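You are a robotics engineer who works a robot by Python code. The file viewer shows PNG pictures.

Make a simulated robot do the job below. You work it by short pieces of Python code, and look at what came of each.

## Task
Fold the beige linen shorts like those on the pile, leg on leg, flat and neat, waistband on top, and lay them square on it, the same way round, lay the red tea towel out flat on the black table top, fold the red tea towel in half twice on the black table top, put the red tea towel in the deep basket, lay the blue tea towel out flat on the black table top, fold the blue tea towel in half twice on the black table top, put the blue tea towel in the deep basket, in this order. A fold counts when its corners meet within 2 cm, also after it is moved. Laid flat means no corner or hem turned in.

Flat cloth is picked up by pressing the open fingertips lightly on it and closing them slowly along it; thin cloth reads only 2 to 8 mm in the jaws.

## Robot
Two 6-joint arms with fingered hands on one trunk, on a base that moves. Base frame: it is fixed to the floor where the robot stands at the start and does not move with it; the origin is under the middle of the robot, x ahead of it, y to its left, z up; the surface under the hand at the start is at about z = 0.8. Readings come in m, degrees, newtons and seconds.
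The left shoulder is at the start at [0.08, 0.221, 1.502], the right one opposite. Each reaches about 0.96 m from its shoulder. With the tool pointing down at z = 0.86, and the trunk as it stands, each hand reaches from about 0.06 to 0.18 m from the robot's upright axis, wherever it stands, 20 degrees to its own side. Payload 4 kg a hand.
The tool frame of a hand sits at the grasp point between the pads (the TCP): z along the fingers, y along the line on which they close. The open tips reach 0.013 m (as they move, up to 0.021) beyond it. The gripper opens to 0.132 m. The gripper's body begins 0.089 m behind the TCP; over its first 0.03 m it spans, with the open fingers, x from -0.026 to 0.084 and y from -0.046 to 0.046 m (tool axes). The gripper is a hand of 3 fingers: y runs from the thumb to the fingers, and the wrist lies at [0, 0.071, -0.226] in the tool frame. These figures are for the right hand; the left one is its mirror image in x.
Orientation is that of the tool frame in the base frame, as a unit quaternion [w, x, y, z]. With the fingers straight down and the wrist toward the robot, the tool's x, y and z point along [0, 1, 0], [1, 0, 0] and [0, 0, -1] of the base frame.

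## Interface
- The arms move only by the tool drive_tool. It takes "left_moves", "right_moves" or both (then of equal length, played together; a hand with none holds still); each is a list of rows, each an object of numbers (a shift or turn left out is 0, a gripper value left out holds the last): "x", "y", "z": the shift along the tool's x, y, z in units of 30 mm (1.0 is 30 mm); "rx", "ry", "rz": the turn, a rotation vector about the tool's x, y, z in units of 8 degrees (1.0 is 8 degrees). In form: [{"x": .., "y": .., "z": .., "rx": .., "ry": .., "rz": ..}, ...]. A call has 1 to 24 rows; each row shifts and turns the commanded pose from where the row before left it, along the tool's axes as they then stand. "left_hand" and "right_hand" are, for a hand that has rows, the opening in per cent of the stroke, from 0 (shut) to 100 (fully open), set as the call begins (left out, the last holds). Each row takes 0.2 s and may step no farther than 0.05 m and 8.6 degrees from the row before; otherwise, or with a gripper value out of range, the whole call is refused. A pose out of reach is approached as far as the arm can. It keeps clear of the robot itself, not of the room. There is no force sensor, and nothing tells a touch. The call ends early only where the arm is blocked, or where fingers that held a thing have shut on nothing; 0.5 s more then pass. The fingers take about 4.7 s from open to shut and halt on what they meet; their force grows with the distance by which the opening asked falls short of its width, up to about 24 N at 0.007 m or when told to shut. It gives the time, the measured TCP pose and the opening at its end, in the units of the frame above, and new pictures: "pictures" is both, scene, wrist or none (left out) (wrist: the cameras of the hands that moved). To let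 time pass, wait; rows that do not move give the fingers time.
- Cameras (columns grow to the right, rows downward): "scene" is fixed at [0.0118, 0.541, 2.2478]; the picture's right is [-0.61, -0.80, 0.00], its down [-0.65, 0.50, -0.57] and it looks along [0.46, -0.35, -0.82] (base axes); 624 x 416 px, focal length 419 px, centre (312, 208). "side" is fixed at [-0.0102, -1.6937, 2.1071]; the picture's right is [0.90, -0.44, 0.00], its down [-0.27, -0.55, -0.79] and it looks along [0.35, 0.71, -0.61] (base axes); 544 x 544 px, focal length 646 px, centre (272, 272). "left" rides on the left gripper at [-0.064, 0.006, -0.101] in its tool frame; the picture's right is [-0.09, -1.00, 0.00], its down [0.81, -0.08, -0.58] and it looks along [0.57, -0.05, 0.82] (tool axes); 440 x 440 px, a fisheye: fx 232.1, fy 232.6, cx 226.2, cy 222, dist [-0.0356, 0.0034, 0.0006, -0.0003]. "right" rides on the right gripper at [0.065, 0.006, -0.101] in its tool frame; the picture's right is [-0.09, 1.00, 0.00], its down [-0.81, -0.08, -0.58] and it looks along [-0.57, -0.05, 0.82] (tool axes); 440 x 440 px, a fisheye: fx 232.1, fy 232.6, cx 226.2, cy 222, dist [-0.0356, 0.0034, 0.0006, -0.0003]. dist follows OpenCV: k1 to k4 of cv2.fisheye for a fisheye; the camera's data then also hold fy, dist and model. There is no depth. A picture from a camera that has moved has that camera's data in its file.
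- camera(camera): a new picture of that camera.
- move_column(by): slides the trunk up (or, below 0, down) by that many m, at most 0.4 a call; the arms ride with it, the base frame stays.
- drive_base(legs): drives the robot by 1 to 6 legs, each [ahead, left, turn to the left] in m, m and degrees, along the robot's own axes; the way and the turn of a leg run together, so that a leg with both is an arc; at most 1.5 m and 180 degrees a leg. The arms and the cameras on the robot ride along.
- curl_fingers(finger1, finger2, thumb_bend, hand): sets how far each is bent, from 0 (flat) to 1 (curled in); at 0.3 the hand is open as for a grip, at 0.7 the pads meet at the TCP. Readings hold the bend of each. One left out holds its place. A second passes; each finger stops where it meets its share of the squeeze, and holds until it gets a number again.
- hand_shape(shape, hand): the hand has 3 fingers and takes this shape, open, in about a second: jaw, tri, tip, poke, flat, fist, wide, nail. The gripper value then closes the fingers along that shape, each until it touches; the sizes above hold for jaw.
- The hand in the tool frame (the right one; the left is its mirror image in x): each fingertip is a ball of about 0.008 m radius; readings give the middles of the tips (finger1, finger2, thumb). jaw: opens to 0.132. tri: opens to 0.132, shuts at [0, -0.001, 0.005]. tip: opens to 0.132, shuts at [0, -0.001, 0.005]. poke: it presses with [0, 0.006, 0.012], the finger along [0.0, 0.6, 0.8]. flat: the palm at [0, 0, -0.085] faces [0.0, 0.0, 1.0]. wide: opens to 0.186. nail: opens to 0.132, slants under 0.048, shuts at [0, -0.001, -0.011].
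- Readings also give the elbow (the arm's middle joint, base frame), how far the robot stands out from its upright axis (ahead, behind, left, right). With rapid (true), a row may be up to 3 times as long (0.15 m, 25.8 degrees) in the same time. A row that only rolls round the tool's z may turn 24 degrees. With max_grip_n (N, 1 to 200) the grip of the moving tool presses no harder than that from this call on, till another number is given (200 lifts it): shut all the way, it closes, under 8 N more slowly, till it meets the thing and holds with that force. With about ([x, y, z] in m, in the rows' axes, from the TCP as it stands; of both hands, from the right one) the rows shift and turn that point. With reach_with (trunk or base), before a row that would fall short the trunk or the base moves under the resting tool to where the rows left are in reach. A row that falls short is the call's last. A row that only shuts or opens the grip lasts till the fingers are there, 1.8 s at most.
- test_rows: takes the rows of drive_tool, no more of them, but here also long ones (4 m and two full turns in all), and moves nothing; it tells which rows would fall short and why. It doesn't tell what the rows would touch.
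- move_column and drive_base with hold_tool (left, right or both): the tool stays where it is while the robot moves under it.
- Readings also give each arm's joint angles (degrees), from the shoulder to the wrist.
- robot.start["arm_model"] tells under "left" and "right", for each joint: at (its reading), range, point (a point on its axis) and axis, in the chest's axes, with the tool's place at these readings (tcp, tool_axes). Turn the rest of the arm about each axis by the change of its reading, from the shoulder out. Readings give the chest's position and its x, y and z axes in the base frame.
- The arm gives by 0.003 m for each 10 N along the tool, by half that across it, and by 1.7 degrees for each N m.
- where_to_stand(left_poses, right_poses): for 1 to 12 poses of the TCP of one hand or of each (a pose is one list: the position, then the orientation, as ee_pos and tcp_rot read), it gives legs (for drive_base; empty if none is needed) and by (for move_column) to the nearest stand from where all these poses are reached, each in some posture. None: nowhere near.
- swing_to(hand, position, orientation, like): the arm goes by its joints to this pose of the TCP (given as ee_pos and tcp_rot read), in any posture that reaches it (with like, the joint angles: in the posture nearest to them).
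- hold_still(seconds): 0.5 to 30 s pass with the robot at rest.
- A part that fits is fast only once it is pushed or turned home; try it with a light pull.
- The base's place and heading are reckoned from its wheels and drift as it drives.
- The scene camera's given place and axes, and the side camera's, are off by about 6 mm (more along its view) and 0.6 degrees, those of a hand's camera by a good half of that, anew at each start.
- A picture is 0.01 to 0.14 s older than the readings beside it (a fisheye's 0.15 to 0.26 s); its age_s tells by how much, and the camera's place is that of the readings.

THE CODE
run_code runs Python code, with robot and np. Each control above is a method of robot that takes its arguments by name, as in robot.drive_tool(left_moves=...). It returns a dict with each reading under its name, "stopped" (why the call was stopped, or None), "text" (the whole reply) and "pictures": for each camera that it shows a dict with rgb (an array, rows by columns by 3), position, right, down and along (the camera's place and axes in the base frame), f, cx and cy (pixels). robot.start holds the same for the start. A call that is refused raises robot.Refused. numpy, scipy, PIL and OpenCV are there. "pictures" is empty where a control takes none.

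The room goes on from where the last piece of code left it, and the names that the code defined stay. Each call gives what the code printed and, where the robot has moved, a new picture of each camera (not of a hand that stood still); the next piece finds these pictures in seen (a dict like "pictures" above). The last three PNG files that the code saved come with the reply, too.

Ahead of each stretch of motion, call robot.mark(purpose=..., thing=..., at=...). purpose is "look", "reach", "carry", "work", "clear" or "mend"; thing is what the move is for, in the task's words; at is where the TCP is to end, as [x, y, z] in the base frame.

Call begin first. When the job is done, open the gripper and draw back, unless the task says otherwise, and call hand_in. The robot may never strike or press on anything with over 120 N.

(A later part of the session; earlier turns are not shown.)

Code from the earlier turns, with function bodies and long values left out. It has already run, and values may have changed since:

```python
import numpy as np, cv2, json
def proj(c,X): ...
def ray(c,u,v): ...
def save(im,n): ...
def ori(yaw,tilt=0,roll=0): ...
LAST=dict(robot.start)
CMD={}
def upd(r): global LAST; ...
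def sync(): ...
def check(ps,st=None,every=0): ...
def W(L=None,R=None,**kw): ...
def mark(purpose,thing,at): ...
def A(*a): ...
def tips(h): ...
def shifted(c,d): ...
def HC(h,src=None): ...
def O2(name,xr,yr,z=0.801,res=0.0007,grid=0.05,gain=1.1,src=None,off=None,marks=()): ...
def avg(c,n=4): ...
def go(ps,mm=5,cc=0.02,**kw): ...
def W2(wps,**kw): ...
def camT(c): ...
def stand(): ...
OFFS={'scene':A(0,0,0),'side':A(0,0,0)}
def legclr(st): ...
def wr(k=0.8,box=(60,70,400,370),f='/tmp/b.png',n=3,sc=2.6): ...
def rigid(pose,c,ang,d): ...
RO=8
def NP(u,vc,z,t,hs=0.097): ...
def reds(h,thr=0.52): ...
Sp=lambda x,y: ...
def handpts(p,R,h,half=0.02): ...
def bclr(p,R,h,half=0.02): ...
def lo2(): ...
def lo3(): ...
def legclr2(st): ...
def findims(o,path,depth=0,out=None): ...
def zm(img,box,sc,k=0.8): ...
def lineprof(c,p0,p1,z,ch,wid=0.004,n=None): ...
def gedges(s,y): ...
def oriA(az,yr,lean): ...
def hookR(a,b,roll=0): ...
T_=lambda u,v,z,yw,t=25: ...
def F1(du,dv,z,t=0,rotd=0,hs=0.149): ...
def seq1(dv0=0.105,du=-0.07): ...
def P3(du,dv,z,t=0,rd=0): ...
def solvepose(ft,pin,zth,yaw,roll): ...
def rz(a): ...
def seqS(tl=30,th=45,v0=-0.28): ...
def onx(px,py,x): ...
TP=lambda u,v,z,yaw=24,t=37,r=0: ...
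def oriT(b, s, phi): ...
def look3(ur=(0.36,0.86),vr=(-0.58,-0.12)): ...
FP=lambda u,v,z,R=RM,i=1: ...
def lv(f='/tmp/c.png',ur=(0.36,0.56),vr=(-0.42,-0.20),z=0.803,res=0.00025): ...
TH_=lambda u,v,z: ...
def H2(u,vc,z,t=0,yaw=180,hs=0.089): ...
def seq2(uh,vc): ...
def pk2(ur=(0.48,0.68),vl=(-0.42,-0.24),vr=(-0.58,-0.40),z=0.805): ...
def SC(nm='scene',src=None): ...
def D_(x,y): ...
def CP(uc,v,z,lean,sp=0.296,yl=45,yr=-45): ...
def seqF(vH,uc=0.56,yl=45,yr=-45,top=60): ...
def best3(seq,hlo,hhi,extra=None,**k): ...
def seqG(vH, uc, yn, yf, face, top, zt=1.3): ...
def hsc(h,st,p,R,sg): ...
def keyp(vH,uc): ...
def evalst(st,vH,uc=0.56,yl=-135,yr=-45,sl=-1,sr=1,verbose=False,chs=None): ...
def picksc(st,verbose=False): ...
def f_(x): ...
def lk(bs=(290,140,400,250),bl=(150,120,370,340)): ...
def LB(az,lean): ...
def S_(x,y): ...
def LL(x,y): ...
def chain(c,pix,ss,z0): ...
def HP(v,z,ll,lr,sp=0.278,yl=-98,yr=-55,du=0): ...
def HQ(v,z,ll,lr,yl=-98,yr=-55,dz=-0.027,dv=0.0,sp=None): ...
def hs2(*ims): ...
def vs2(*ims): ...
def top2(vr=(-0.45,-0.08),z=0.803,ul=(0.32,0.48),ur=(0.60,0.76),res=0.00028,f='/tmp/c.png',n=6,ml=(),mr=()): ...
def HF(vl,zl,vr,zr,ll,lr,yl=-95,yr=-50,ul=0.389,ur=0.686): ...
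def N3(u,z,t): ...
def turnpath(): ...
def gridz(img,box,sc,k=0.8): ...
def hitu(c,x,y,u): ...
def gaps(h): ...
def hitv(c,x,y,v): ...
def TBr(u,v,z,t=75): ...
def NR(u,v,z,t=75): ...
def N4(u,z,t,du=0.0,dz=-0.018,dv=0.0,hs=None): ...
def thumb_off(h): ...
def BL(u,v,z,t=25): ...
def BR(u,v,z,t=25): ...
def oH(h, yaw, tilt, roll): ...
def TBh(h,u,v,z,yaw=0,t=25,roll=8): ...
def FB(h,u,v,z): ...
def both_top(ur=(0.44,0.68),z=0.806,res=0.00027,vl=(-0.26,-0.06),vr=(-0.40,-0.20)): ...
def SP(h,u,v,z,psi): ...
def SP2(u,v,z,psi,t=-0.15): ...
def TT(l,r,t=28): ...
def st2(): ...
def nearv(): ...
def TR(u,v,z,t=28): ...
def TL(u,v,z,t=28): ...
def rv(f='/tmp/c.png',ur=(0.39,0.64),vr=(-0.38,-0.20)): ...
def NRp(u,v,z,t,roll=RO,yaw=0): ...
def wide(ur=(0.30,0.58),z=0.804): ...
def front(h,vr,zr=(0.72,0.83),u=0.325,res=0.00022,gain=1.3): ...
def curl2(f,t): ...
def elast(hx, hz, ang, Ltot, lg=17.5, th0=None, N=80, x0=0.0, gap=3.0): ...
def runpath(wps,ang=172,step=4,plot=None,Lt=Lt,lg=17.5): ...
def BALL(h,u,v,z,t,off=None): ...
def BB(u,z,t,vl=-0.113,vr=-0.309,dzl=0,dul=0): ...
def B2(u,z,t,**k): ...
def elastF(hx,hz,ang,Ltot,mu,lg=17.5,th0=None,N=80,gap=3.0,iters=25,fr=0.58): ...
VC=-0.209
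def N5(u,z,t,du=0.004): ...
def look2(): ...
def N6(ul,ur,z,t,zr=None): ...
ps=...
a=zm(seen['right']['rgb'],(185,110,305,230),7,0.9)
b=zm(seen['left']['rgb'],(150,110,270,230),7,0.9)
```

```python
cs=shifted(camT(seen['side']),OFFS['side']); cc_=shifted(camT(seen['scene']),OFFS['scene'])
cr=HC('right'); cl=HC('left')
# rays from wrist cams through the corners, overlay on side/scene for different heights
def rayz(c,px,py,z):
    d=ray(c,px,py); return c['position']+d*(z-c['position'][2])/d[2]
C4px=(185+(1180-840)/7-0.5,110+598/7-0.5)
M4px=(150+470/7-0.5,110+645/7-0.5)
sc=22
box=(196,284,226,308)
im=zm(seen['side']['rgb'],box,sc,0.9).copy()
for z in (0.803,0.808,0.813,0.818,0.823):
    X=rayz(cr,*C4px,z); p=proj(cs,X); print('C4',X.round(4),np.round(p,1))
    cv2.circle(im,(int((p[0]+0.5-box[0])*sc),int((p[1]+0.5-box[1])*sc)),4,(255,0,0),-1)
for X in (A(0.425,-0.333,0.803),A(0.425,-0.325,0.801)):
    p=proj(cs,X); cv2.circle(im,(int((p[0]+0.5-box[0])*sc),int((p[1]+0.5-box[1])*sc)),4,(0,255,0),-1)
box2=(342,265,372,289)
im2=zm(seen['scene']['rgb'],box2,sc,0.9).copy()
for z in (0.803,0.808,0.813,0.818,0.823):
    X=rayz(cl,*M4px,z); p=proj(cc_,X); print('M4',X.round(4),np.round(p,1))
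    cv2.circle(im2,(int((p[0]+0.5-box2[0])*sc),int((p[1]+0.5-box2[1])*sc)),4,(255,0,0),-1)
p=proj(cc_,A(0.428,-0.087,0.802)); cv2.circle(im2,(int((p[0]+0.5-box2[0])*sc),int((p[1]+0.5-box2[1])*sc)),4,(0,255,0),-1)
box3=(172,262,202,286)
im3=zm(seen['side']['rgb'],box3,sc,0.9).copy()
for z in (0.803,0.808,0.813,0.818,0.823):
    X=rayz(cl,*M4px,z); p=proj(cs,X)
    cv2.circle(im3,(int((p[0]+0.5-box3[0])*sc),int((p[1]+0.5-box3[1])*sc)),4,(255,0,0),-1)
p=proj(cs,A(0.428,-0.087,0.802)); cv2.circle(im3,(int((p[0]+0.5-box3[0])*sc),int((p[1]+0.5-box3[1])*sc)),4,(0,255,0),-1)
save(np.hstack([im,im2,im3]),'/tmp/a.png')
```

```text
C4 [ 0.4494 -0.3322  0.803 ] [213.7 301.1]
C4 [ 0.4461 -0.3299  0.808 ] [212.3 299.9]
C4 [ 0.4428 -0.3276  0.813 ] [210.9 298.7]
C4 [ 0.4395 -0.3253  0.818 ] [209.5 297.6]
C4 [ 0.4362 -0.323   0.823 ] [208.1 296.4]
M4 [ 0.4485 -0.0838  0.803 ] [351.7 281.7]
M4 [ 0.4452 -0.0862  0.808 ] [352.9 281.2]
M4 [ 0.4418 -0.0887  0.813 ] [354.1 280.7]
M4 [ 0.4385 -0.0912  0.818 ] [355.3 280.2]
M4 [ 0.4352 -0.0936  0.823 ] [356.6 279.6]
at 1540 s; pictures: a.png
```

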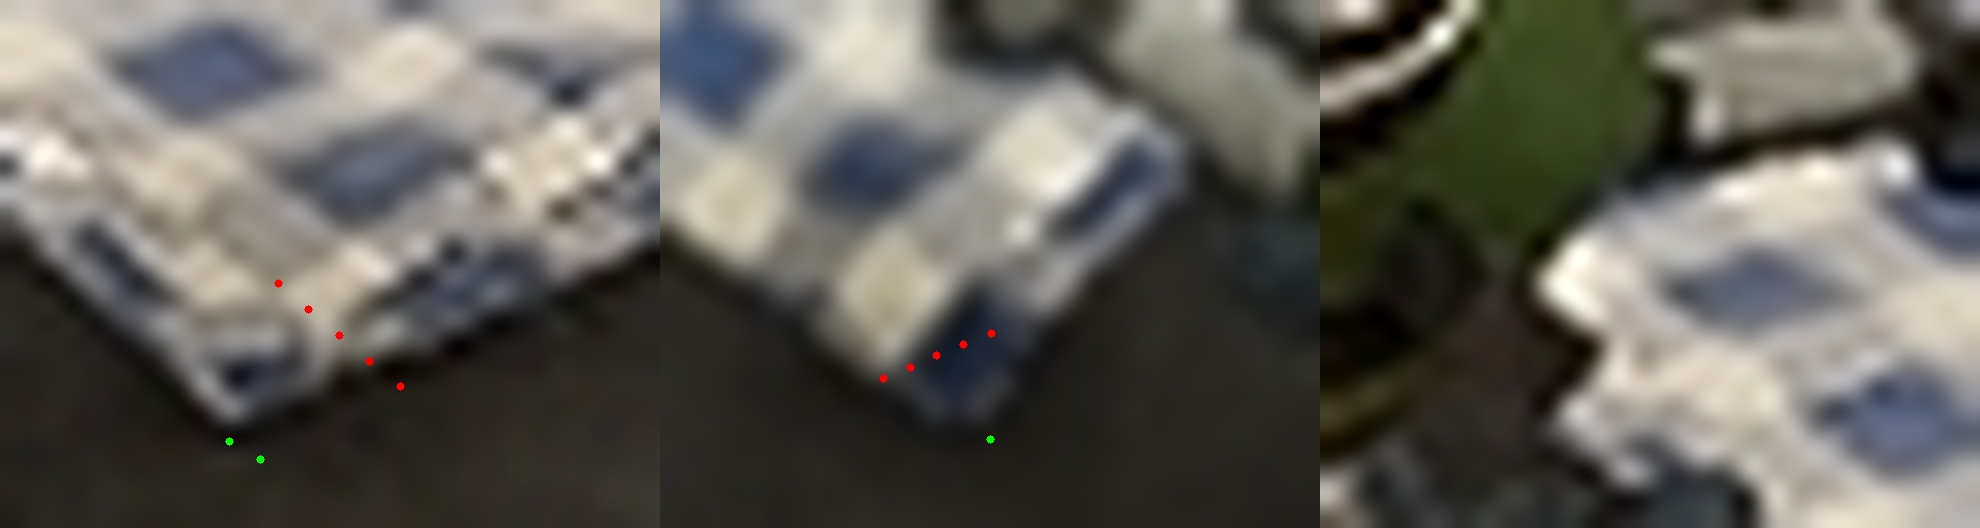

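```python
print(RO)
for h in ('left','right'): print(h,np.round(LAST[h+'_fingertips'],4).tolist(),LAST[h+'_bend'])
for t in (10,13,16,20,25):
    ps=W2([N6(0.42,0.42,0.86,(34+t)/2),N6(0.44,0.44,0.82,t)],v=0.01,w=3)
    print(t,check(ps))
```

```text
8
left [[-0.0118, 0.0574, 0.0053], [0.0119, 0.0575, 0.0053], [-0.0001, -0.006, 0.0036]] [0.4, 0.4, 0.72]
right [[0.0122, 0.0571, 0.0055], [-0.012, 0.0574, 0.0063], [-0.0001, -0.0077, 0.0028]] [0.4, 0.4, 0.72]
rows 11 margin (-1.7, 'right', 8, [-12.0, 10.0, 82.0, 13.0, -117.0, 12.0]) clear (0.115, 10) jump 4 minj4 77
10 (-1.7, 0.115, np.float64(4.01647475751497))
rows 10 margin (0.3, 'right', 7, [-12.0, 8.0, 84.0, 12.0, -115.0, 12.0]) clear (0.115, 9) jump 4 minj4 80
13 (0.3, 0.115, np.float64(3.812131268162645))
rows 10 margin (2.4, 'right', 6, [-13.0, 5.0, 89.0, 12.0, -113.0, 12.0]) clear (0.115, 9) jump 3 minj4 82
16 (2.4, 0.115, np.float64(3.3639432347153218))
rows 9 margin (5.3, 'right', 4, [-14.0, 1.0, 96.0, 10.0, -110.0, 12.0]) clear (0.115, 8) jump 3 minj4 85
20 (5.3, 0.115, np.float64(3.3456197309799336))
rows 9 margin (8.6, 'right', 3, [-15.0, -3.0, 100.0, 9.0, -106.0, 12.0]) clear (0.115, 8) jump 3 minj4 89
25 (8.6, 0.115, np.float64(2.844165174255963))
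at 1540 s; pictures: none, as the robot has not moved
```

```python
s0=stand()
for ch in (1.453,1.49,1.52,1.55,1.58):
  for t in (6,9):
    st=(s0[0],s0[1],s0[2],ch)
    ps={h:[N6(0.44,0.44,0.835,t+2)[i],N6(0.44,0.44,0.815,t)[i]] for i,h in enumerate(('left','right'))}
    print(ch,t,end=' '); check(ps,st=st)
```

```text
1.453 6 rows 2 margin (-5.4, 'right', 0, [-12.0, 13.0, 78.0, 14.0, -120.0, 12.0]) clear (0.115, 1) jump 6 minj4 72
1.453 9 rows 2 margin (-3.4, 'right', 0, [-12.0, 11.0, 81.0, 13.0, -118.0, 12.0]) clear (0.115, 1) jump 6 minj4 75
1.49 6 rows 2 margin (1.0, 'right', 0, [-12.0, 14.0, 71.0, 13.0, -114.0, 11.0]) clear (0.115, 1) jump 7 minj4 63
1.49 9 rows 2 margin (2.9, 'right', 0, [-12.0, 12.0, 74.0, 13.0, -112.0, 11.0]) clear (0.115, 1) jump 7 minj4 67
1.52 6 rows 2 margin (6.5, 'right', 0, [-12.0, 15.0, 64.0, 13.0, -108.0, 9.0]) clear (0.115, 1) jump 8 minj4 55
1.52 9 rows 2 margin (8.3, 'right', 0, [-12.0, 13.0, 67.0, 12.0, -107.0, 9.0]) clear (0.115, 1) jump 8 minj4 59
1.55 6 rows 2 margin (12.7, 'right', 0, [-12.0, 17.0, 55.0, 13.0, -102.0, 8.0]) clear (0.115, 1) jump 10 minj4 44
1.55 9 rows 2 margin (14.2, 'right', 0, [-12.0, 15.0, 59.0, 12.0, -101.0, 8.0]) clear (0.115, 1) jump 9 minj4 49
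1.58 6 rows 2 margin (12.6, 'left', 1, [-12.0, 28.0, 27.0, 13.0, -87.0, 5.0]) clear (0.115, 1) jump 17 minj4 27
1.58 9 rows 2 margin (21.0, 'right', 0, [-12.0, 18.0, 49.0, 12.0, -94.0, 6.0]) clear (0.115, 1) jump 13 minj4 36
at 1540 s; pictures: none, as the robot has not moved
```

```python
def PB(h,u,v,z,t,roll=4):
    R=ori(0,t,roll if h=='right' else -roll); off=np.array(LAST[h+'_fingertips'][2])
    return (A(u,v,z)-R@off+A(0,0,0.0007),R)
mark('mend','blue tea towel',A(0.425,VC,0.813))
upd(robot.move_column(by=0.05)); sync(); print(stand())
Lw=[PB('left',0.412,-0.112,0.85,14),PB('left',0.418,-0.112,0.815,11)]
Rw=[PB('right',0.410,-0.305,0.85,14),PB('right',0.4155,-0.305,0.815,11)]
ps=W(L=Lw,R=Rw,v=0.012,w=4)
go(ps,mm=2,cc=0.0)
for h in ('left','right'): print(h,tips(h).round(4).tolist())
def look3(ur=(0.39,0.56),z=0.805):
    for c in ('left','right','side','scene'): avg(c,6)
    a=O2('left',ur,(-0.22,-0.06),z=z,res=0.0002,grid=0.01,gain=1.25); b=O2('right',ur,(-0.36,-0.20),z=z,res=0.0002,grid=0.01,gain=1.25); save(hs2(a,b),'/tmp/a.png')
    save(np.hstack([zm(seen['left']['rgb'],(110,50,350,290),3.5,0.9),zm(seen['right']['rgb'],(100,50,340,290),3.5,0.9)]),'/tmp/b.png')
look3()
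```

```text
(-0.059289045065684824, -0.206751687916931, 0.10000000000000009, 1.503)
rows 11 margin (2.4, 'right', 6, [-15.0, 6.0, 83.0, 10.0, -113.0, 15.0]) clear (0.105, 6) jump 5 minj4 71
left [[0.4803, -0.124, 0.8275], [0.4807, -0.1004, 0.8259], [0.4178, -0.1123, 0.8163]]
right [[0.4789, -0.2933, 0.8265], [0.4796, -0.3174, 0.8239], [0.4149, -0.3054, 0.816]]
at 1544 s; pictures: scene, right, left, side, a.png, b.png
```

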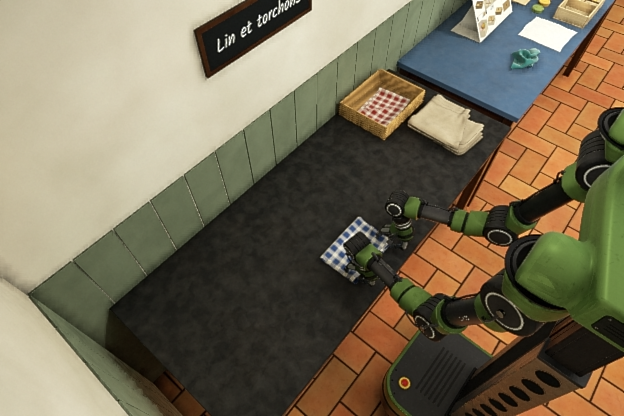

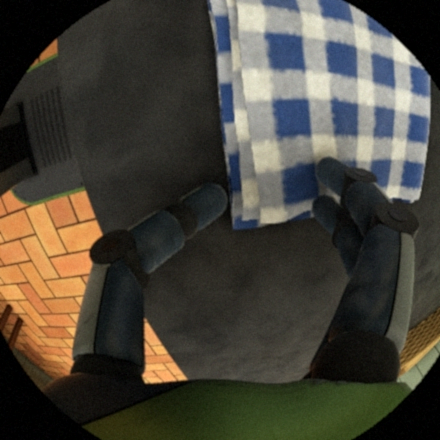

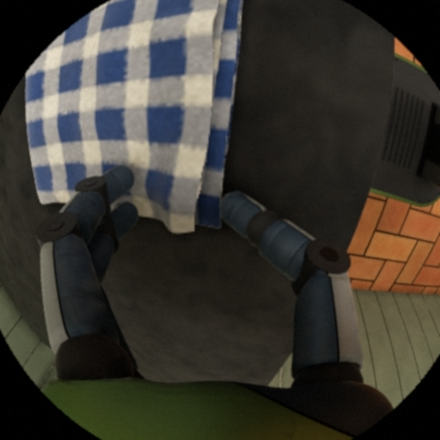

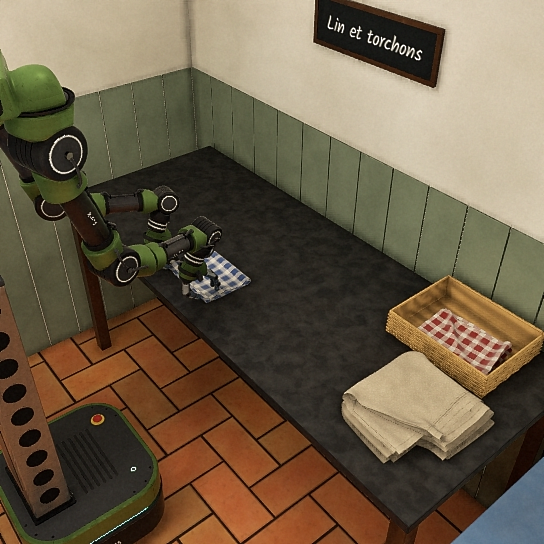

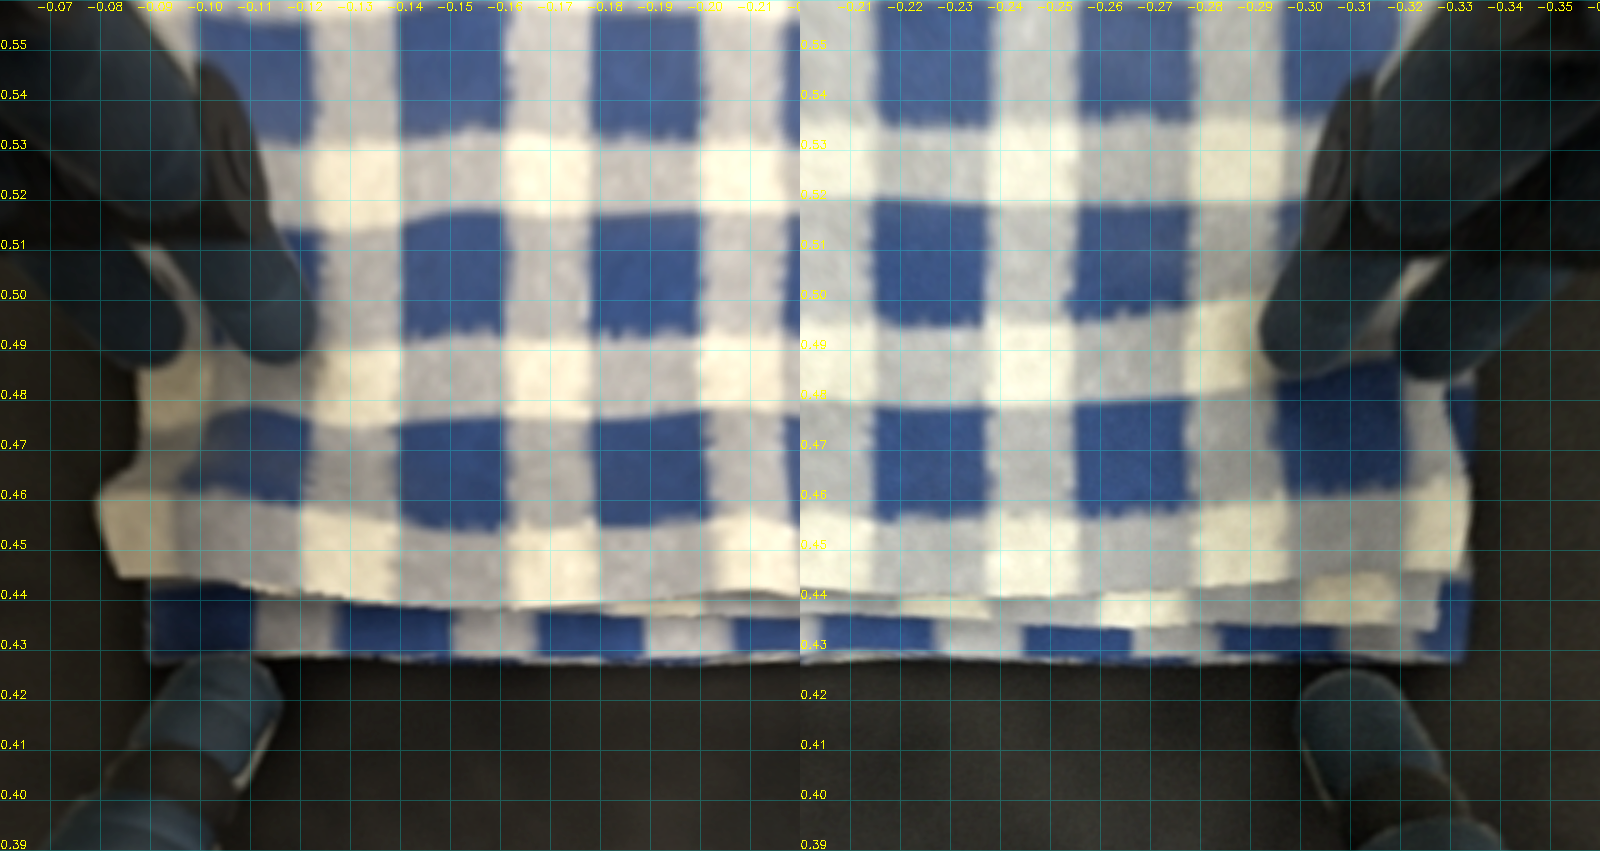

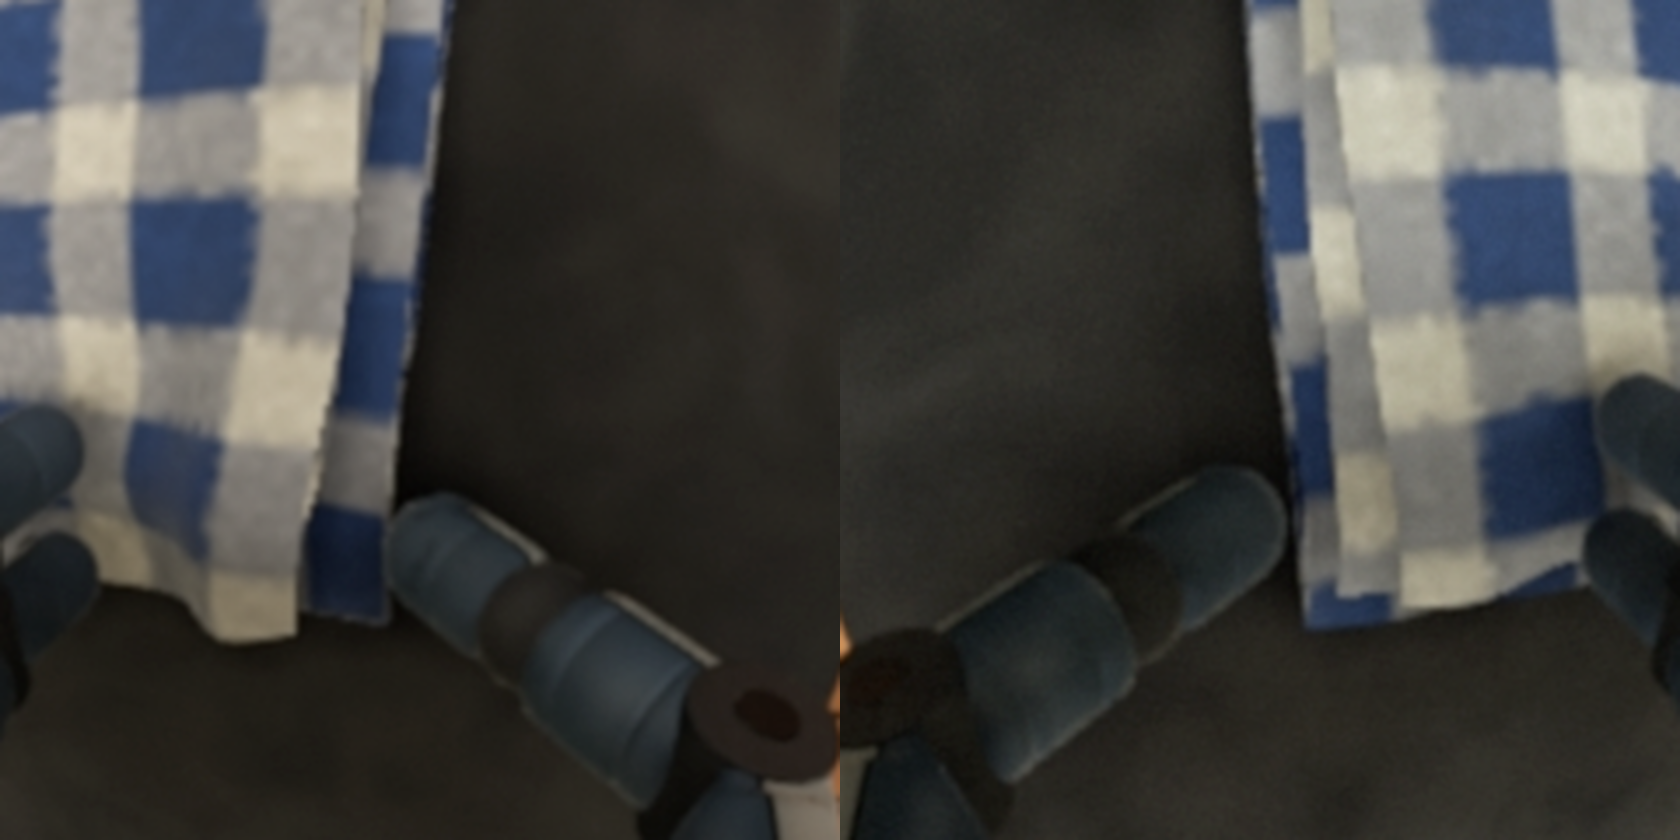

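```python
ps=W(L=[PB('left',0.4205,-0.112,0.8078,11)],R=[PB('right',0.4205,-0.305,0.8080,11)],v=0.004,w=4)
go(ps,mm=2,cc=0.0)
for h in ('left','right'): print(h,tips(h).round(4).tolist())
upd(robot.curl_fingers(finger1=0.46,finger2=0.46,hand='right'))
upd(robot.curl_fingers(finger1=0.46,finger2=0.46,hand='left'))
for h in ('left','right'): print(h,tips(h).round(4).tolist(),LAST[h+'_bend'])
look3()
```

```text
rows 4 margin (6.9, 'right', 0, [-14.0, 10.0, 71.0, 10.0, -108.0, 13.0]) clear (0.105, 0) jump 1 minj4 69
left [[0.4826, -0.1239, 0.8208], [0.483, -0.1003, 0.8192], [0.4202, -0.1121, 0.8096]]
right [[0.4839, -0.2927, 0.8209], [0.4845, -0.3168, 0.8183], [0.4219, -0.3051, 0.8105]]
left [[0.474, -0.1244, 0.8206], [0.4741, -0.1005, 0.8183], [0.419, -0.1122, 0.8113]] [0.46, 0.46, 0.71]
right [[0.4745, -0.2925, 0.8198], [0.4751, -0.3163, 0.817], [0.4184, -0.3046, 0.8111]] [0.46, 0.46, 0.69]
at 1548 s; pictures: scene, right, left, side, a.png, b.png
```

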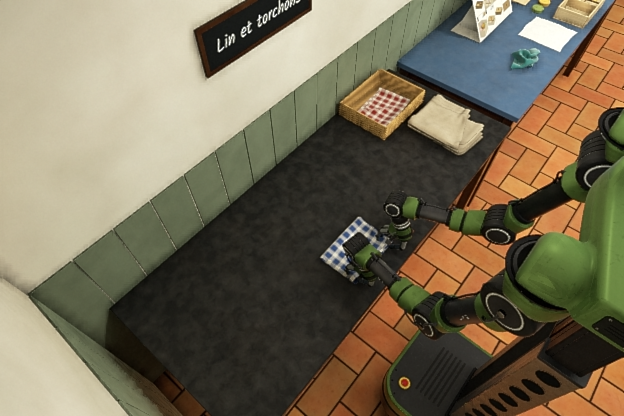

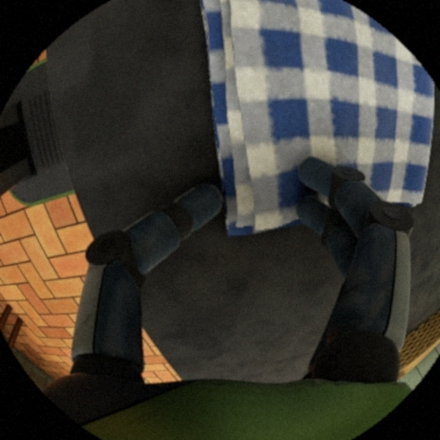

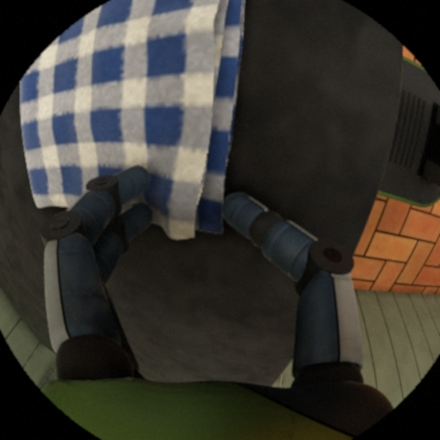

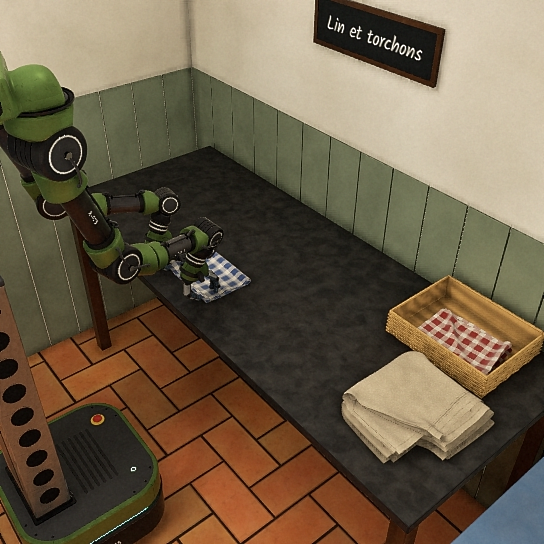

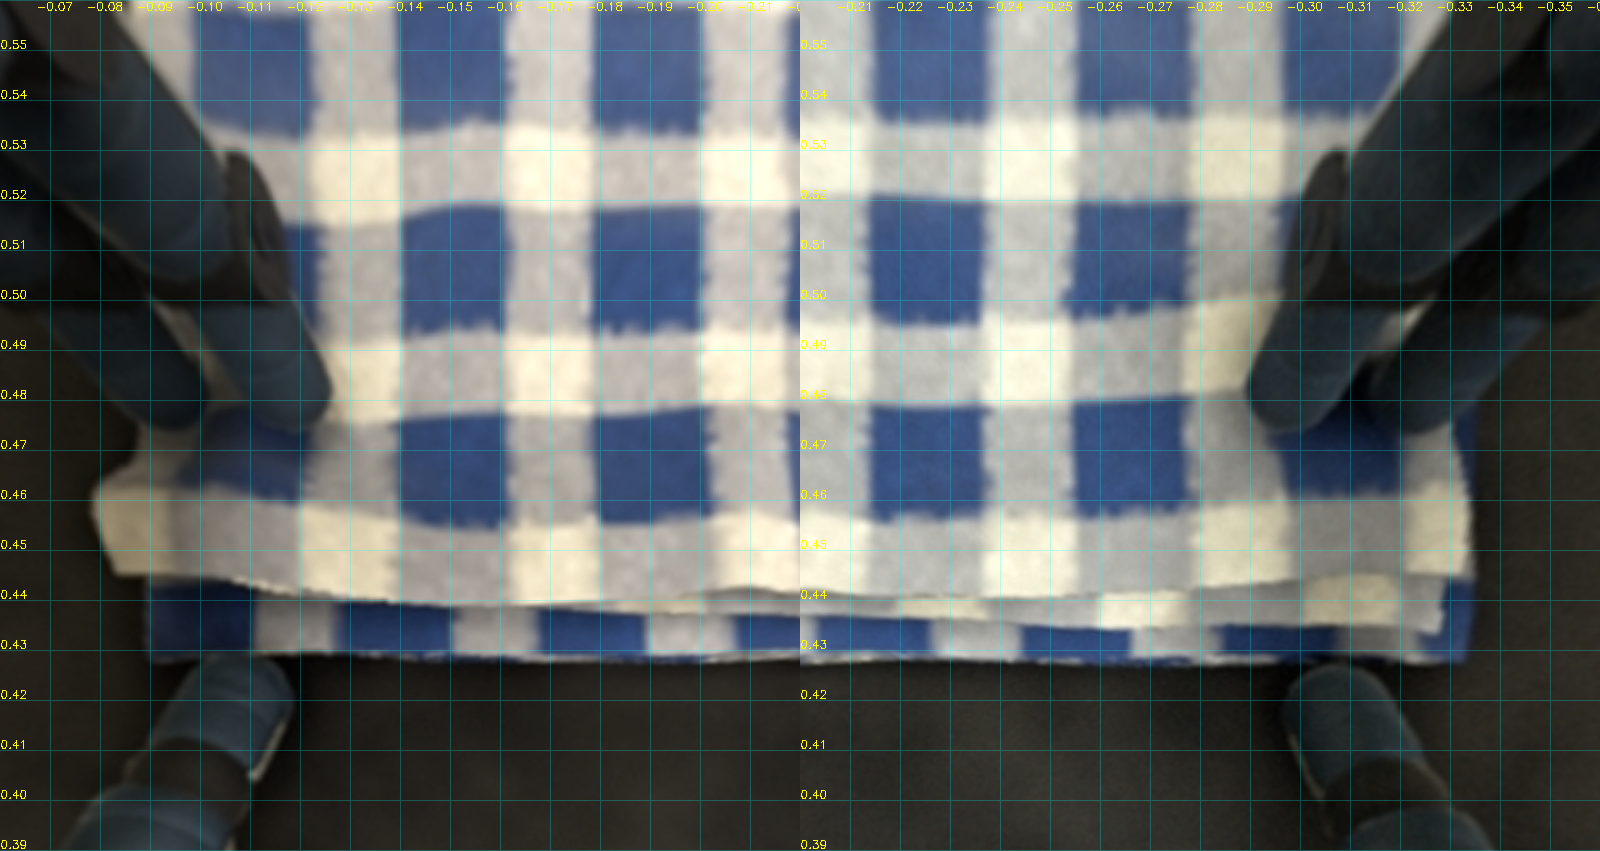

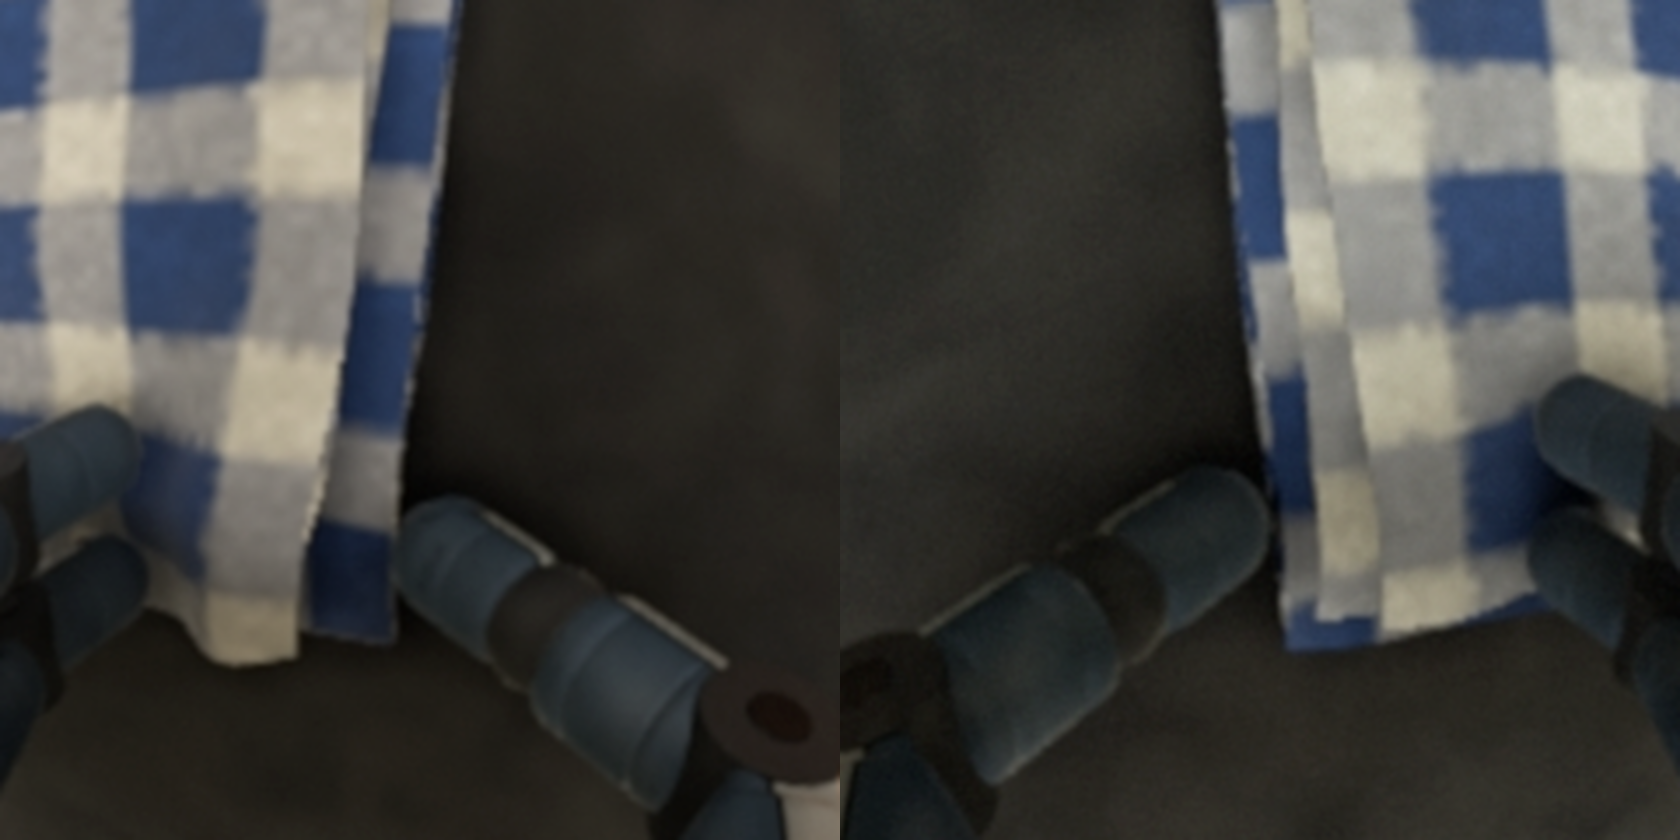

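```python
st2()
upd(robot.curl_fingers(finger1=0.52,finger2=0.52,hand='right'))
upd(robot.curl_fingers(finger1=0.52,finger2=0.52,hand='left'))
for h in ('left','right'): print(h,tips(h).round(4).tolist(),LAST[h+'_bend'])
st2(); look3()
```

```text
left thumb [0.419, -0.1122, 0.8113] cmd-meas [0.1, 0.2, -1.8] w 0.0416
right thumb [0.4184, -0.3046, 0.8111] cmd-meas [1.2, 0.1, -2.1] w 0.043
left [[0.4632, -0.1242, 0.818], [0.4645, -0.0994, 0.8157], [0.4227, -0.1128, 0.8107]] [0.52, 0.52, 0.7]
right [[0.4641, -0.2936, 0.8178], [0.4649, -0.317, 0.8159], [0.4185, -0.3046, 0.8112]] [0.52, 0.52, 0.69]
left thumb [0.4227, -0.1128, 0.8107] cmd-meas [0.5, 0.2, -1.3] w 0.0282
right thumb [0.4185, -0.3046, 0.8112] cmd-meas [1.1, 0.1, -2.2] w 0.0336
at 1551 s; pictures: scene, right, left, side, a.png, b.png
```

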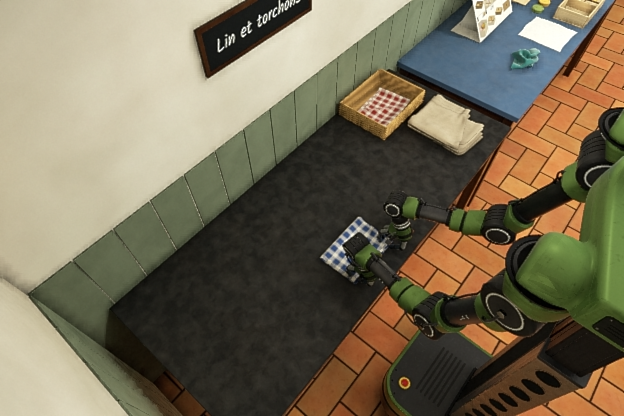

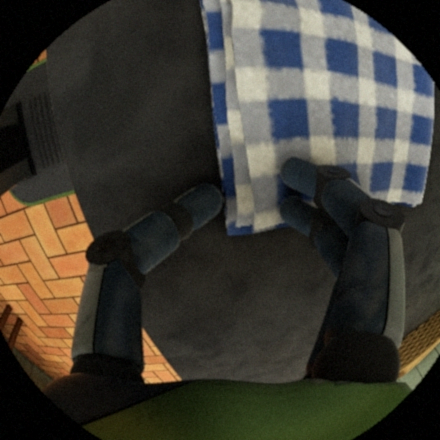

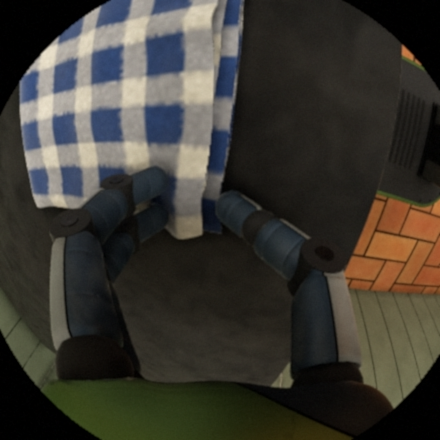

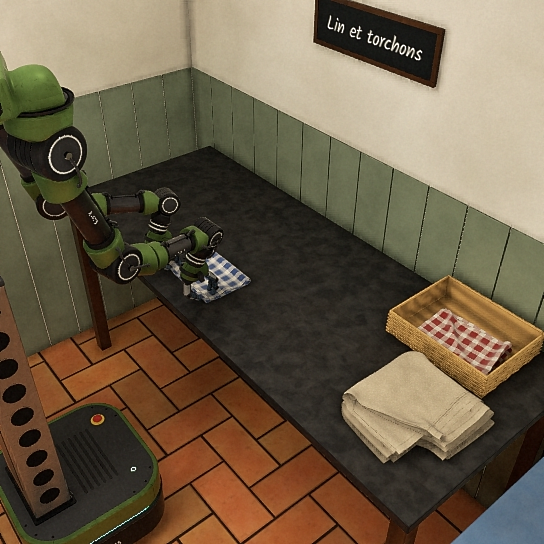

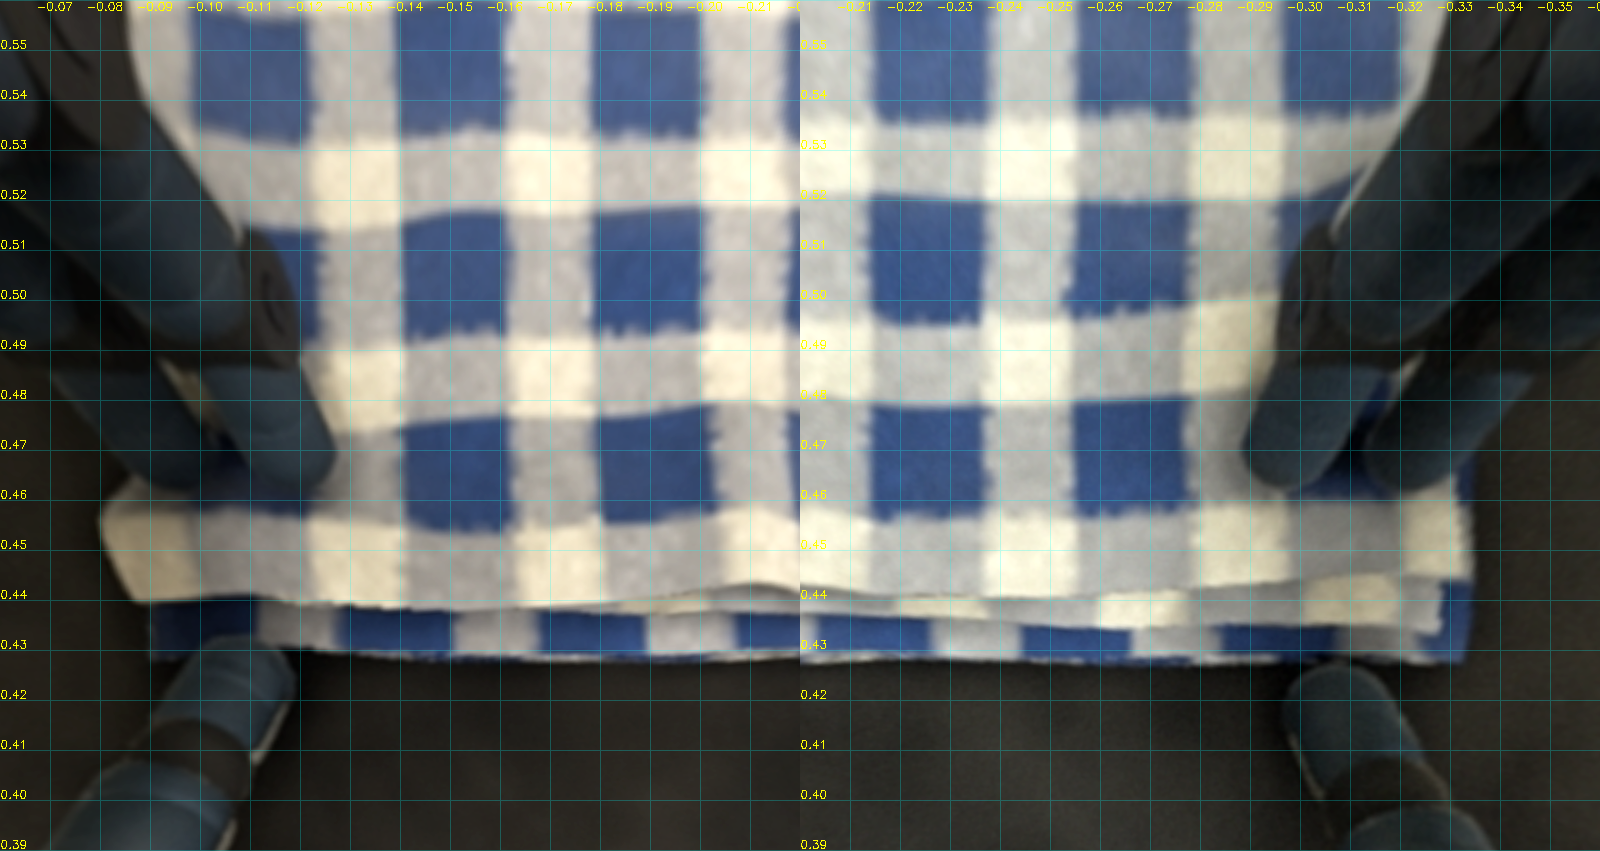

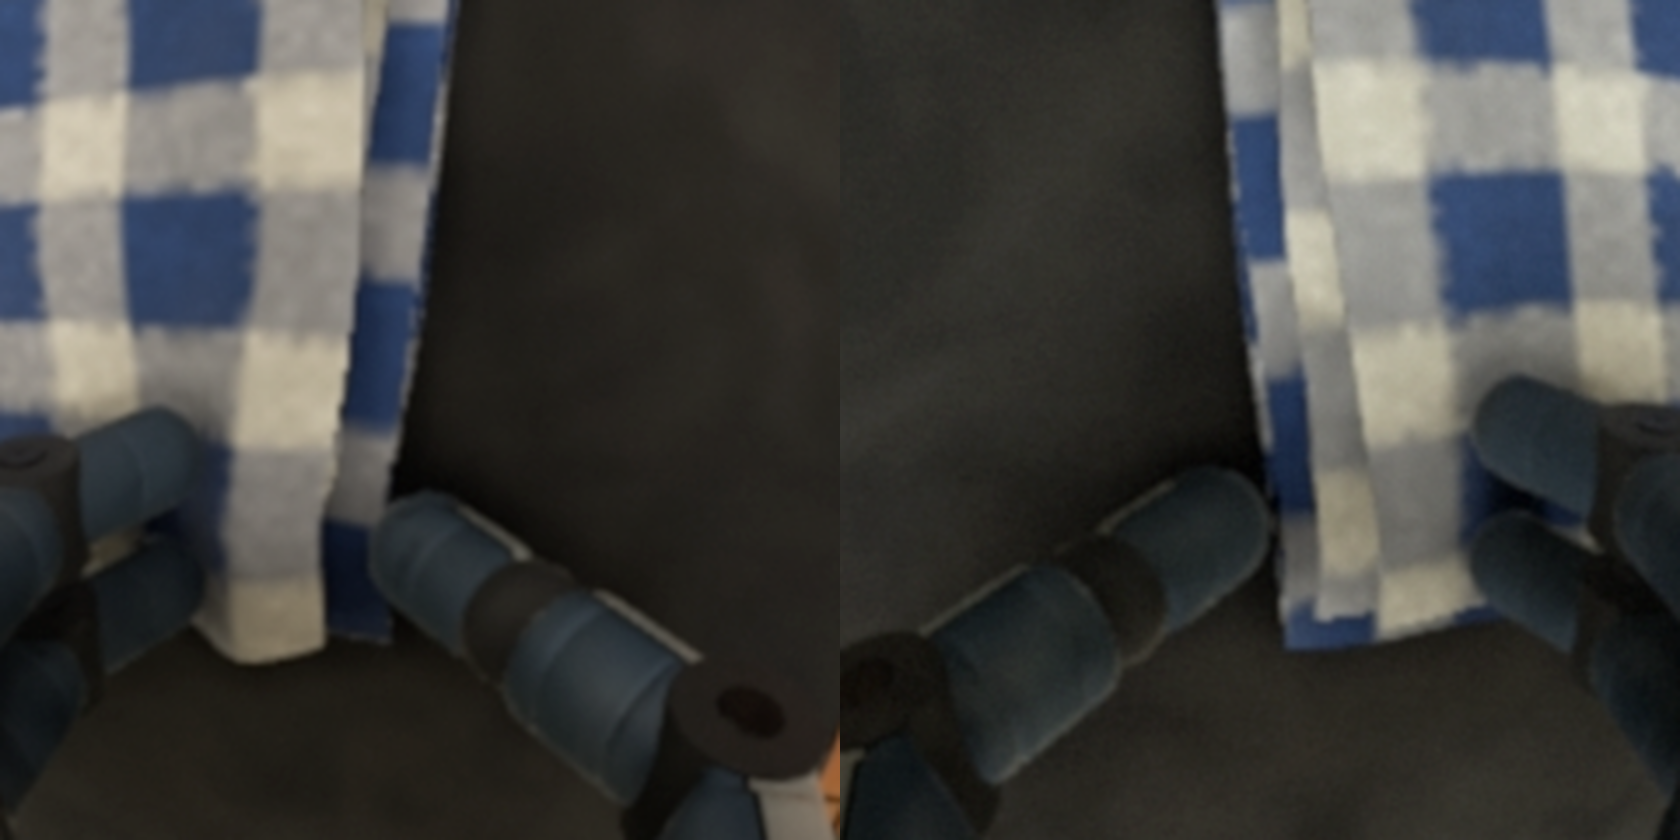

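```python
def tipabout(h,t,dz=0.0,roll=4):
    p,R=CMD[h]; off=np.array(LAST[h+'_fingertips'][2]); b=p+R@off
    R2=ori(0,t,roll if h=='right' else -roll); return (b+A(0,0,dz)-R2@off,R2)
ps=W(L=[tipabout('left',10,0.0003)],R=[tipabout('right',8,0.0006)],v=0.002,w=1)
go(ps,mm=2,cc=0.0)
for h in ('left','right'): print(h,tips(h).round(4).tolist(),LAST[h+'_bend'])
upd(robot.curl_fingers(finger1=0.56,finger2=0.56,hand='right'))
upd(robot.curl_fingers(finger1=0.55,finger2=0.55,hand='left'))
for h in ('left','right'): print(h,tips(h).round(4).tolist(),LAST[h+'_bend'])
st2(); look3()
```

```text
rows 5 margin (6.3, 'right', 4, [-13.0, 13.0, 65.0, 11.0, -109.0, 13.0]) clear (0.105, 0) jump 1 minj4 65
left [[0.4638, -0.1241, 0.8171], [0.4651, -0.0993, 0.8148], [0.4192, -0.1123, 0.8109]] [0.52, 0.52, 0.74]
right [[0.4648, -0.2935, 0.8157], [0.4655, -0.317, 0.8138], [0.4189, -0.3046, 0.8113]] [0.52, 0.52, 0.69]
left [[0.4585, -0.1241, 0.8175], [0.459, -0.1005, 0.8142], [0.4233, -0.1117, 0.8107]] [0.55, 0.55, 0.7]
right [[0.4605, -0.2926, 0.8142], [0.4611, -0.3163, 0.8133], [0.4192, -0.3046, 0.8114]] [0.56, 0.55, 0.69]
left thumb [0.4233, -0.1117, 0.8107] cmd-meas [0.6, 0.2, -1.6] w 0.0229
right thumb [0.4192, -0.3046, 0.8114] cmd-meas [0.4, 0.0, -1.9] w 0.0274
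at 1556 s; pictures: scene, right, left, side, a.png, b.png
```

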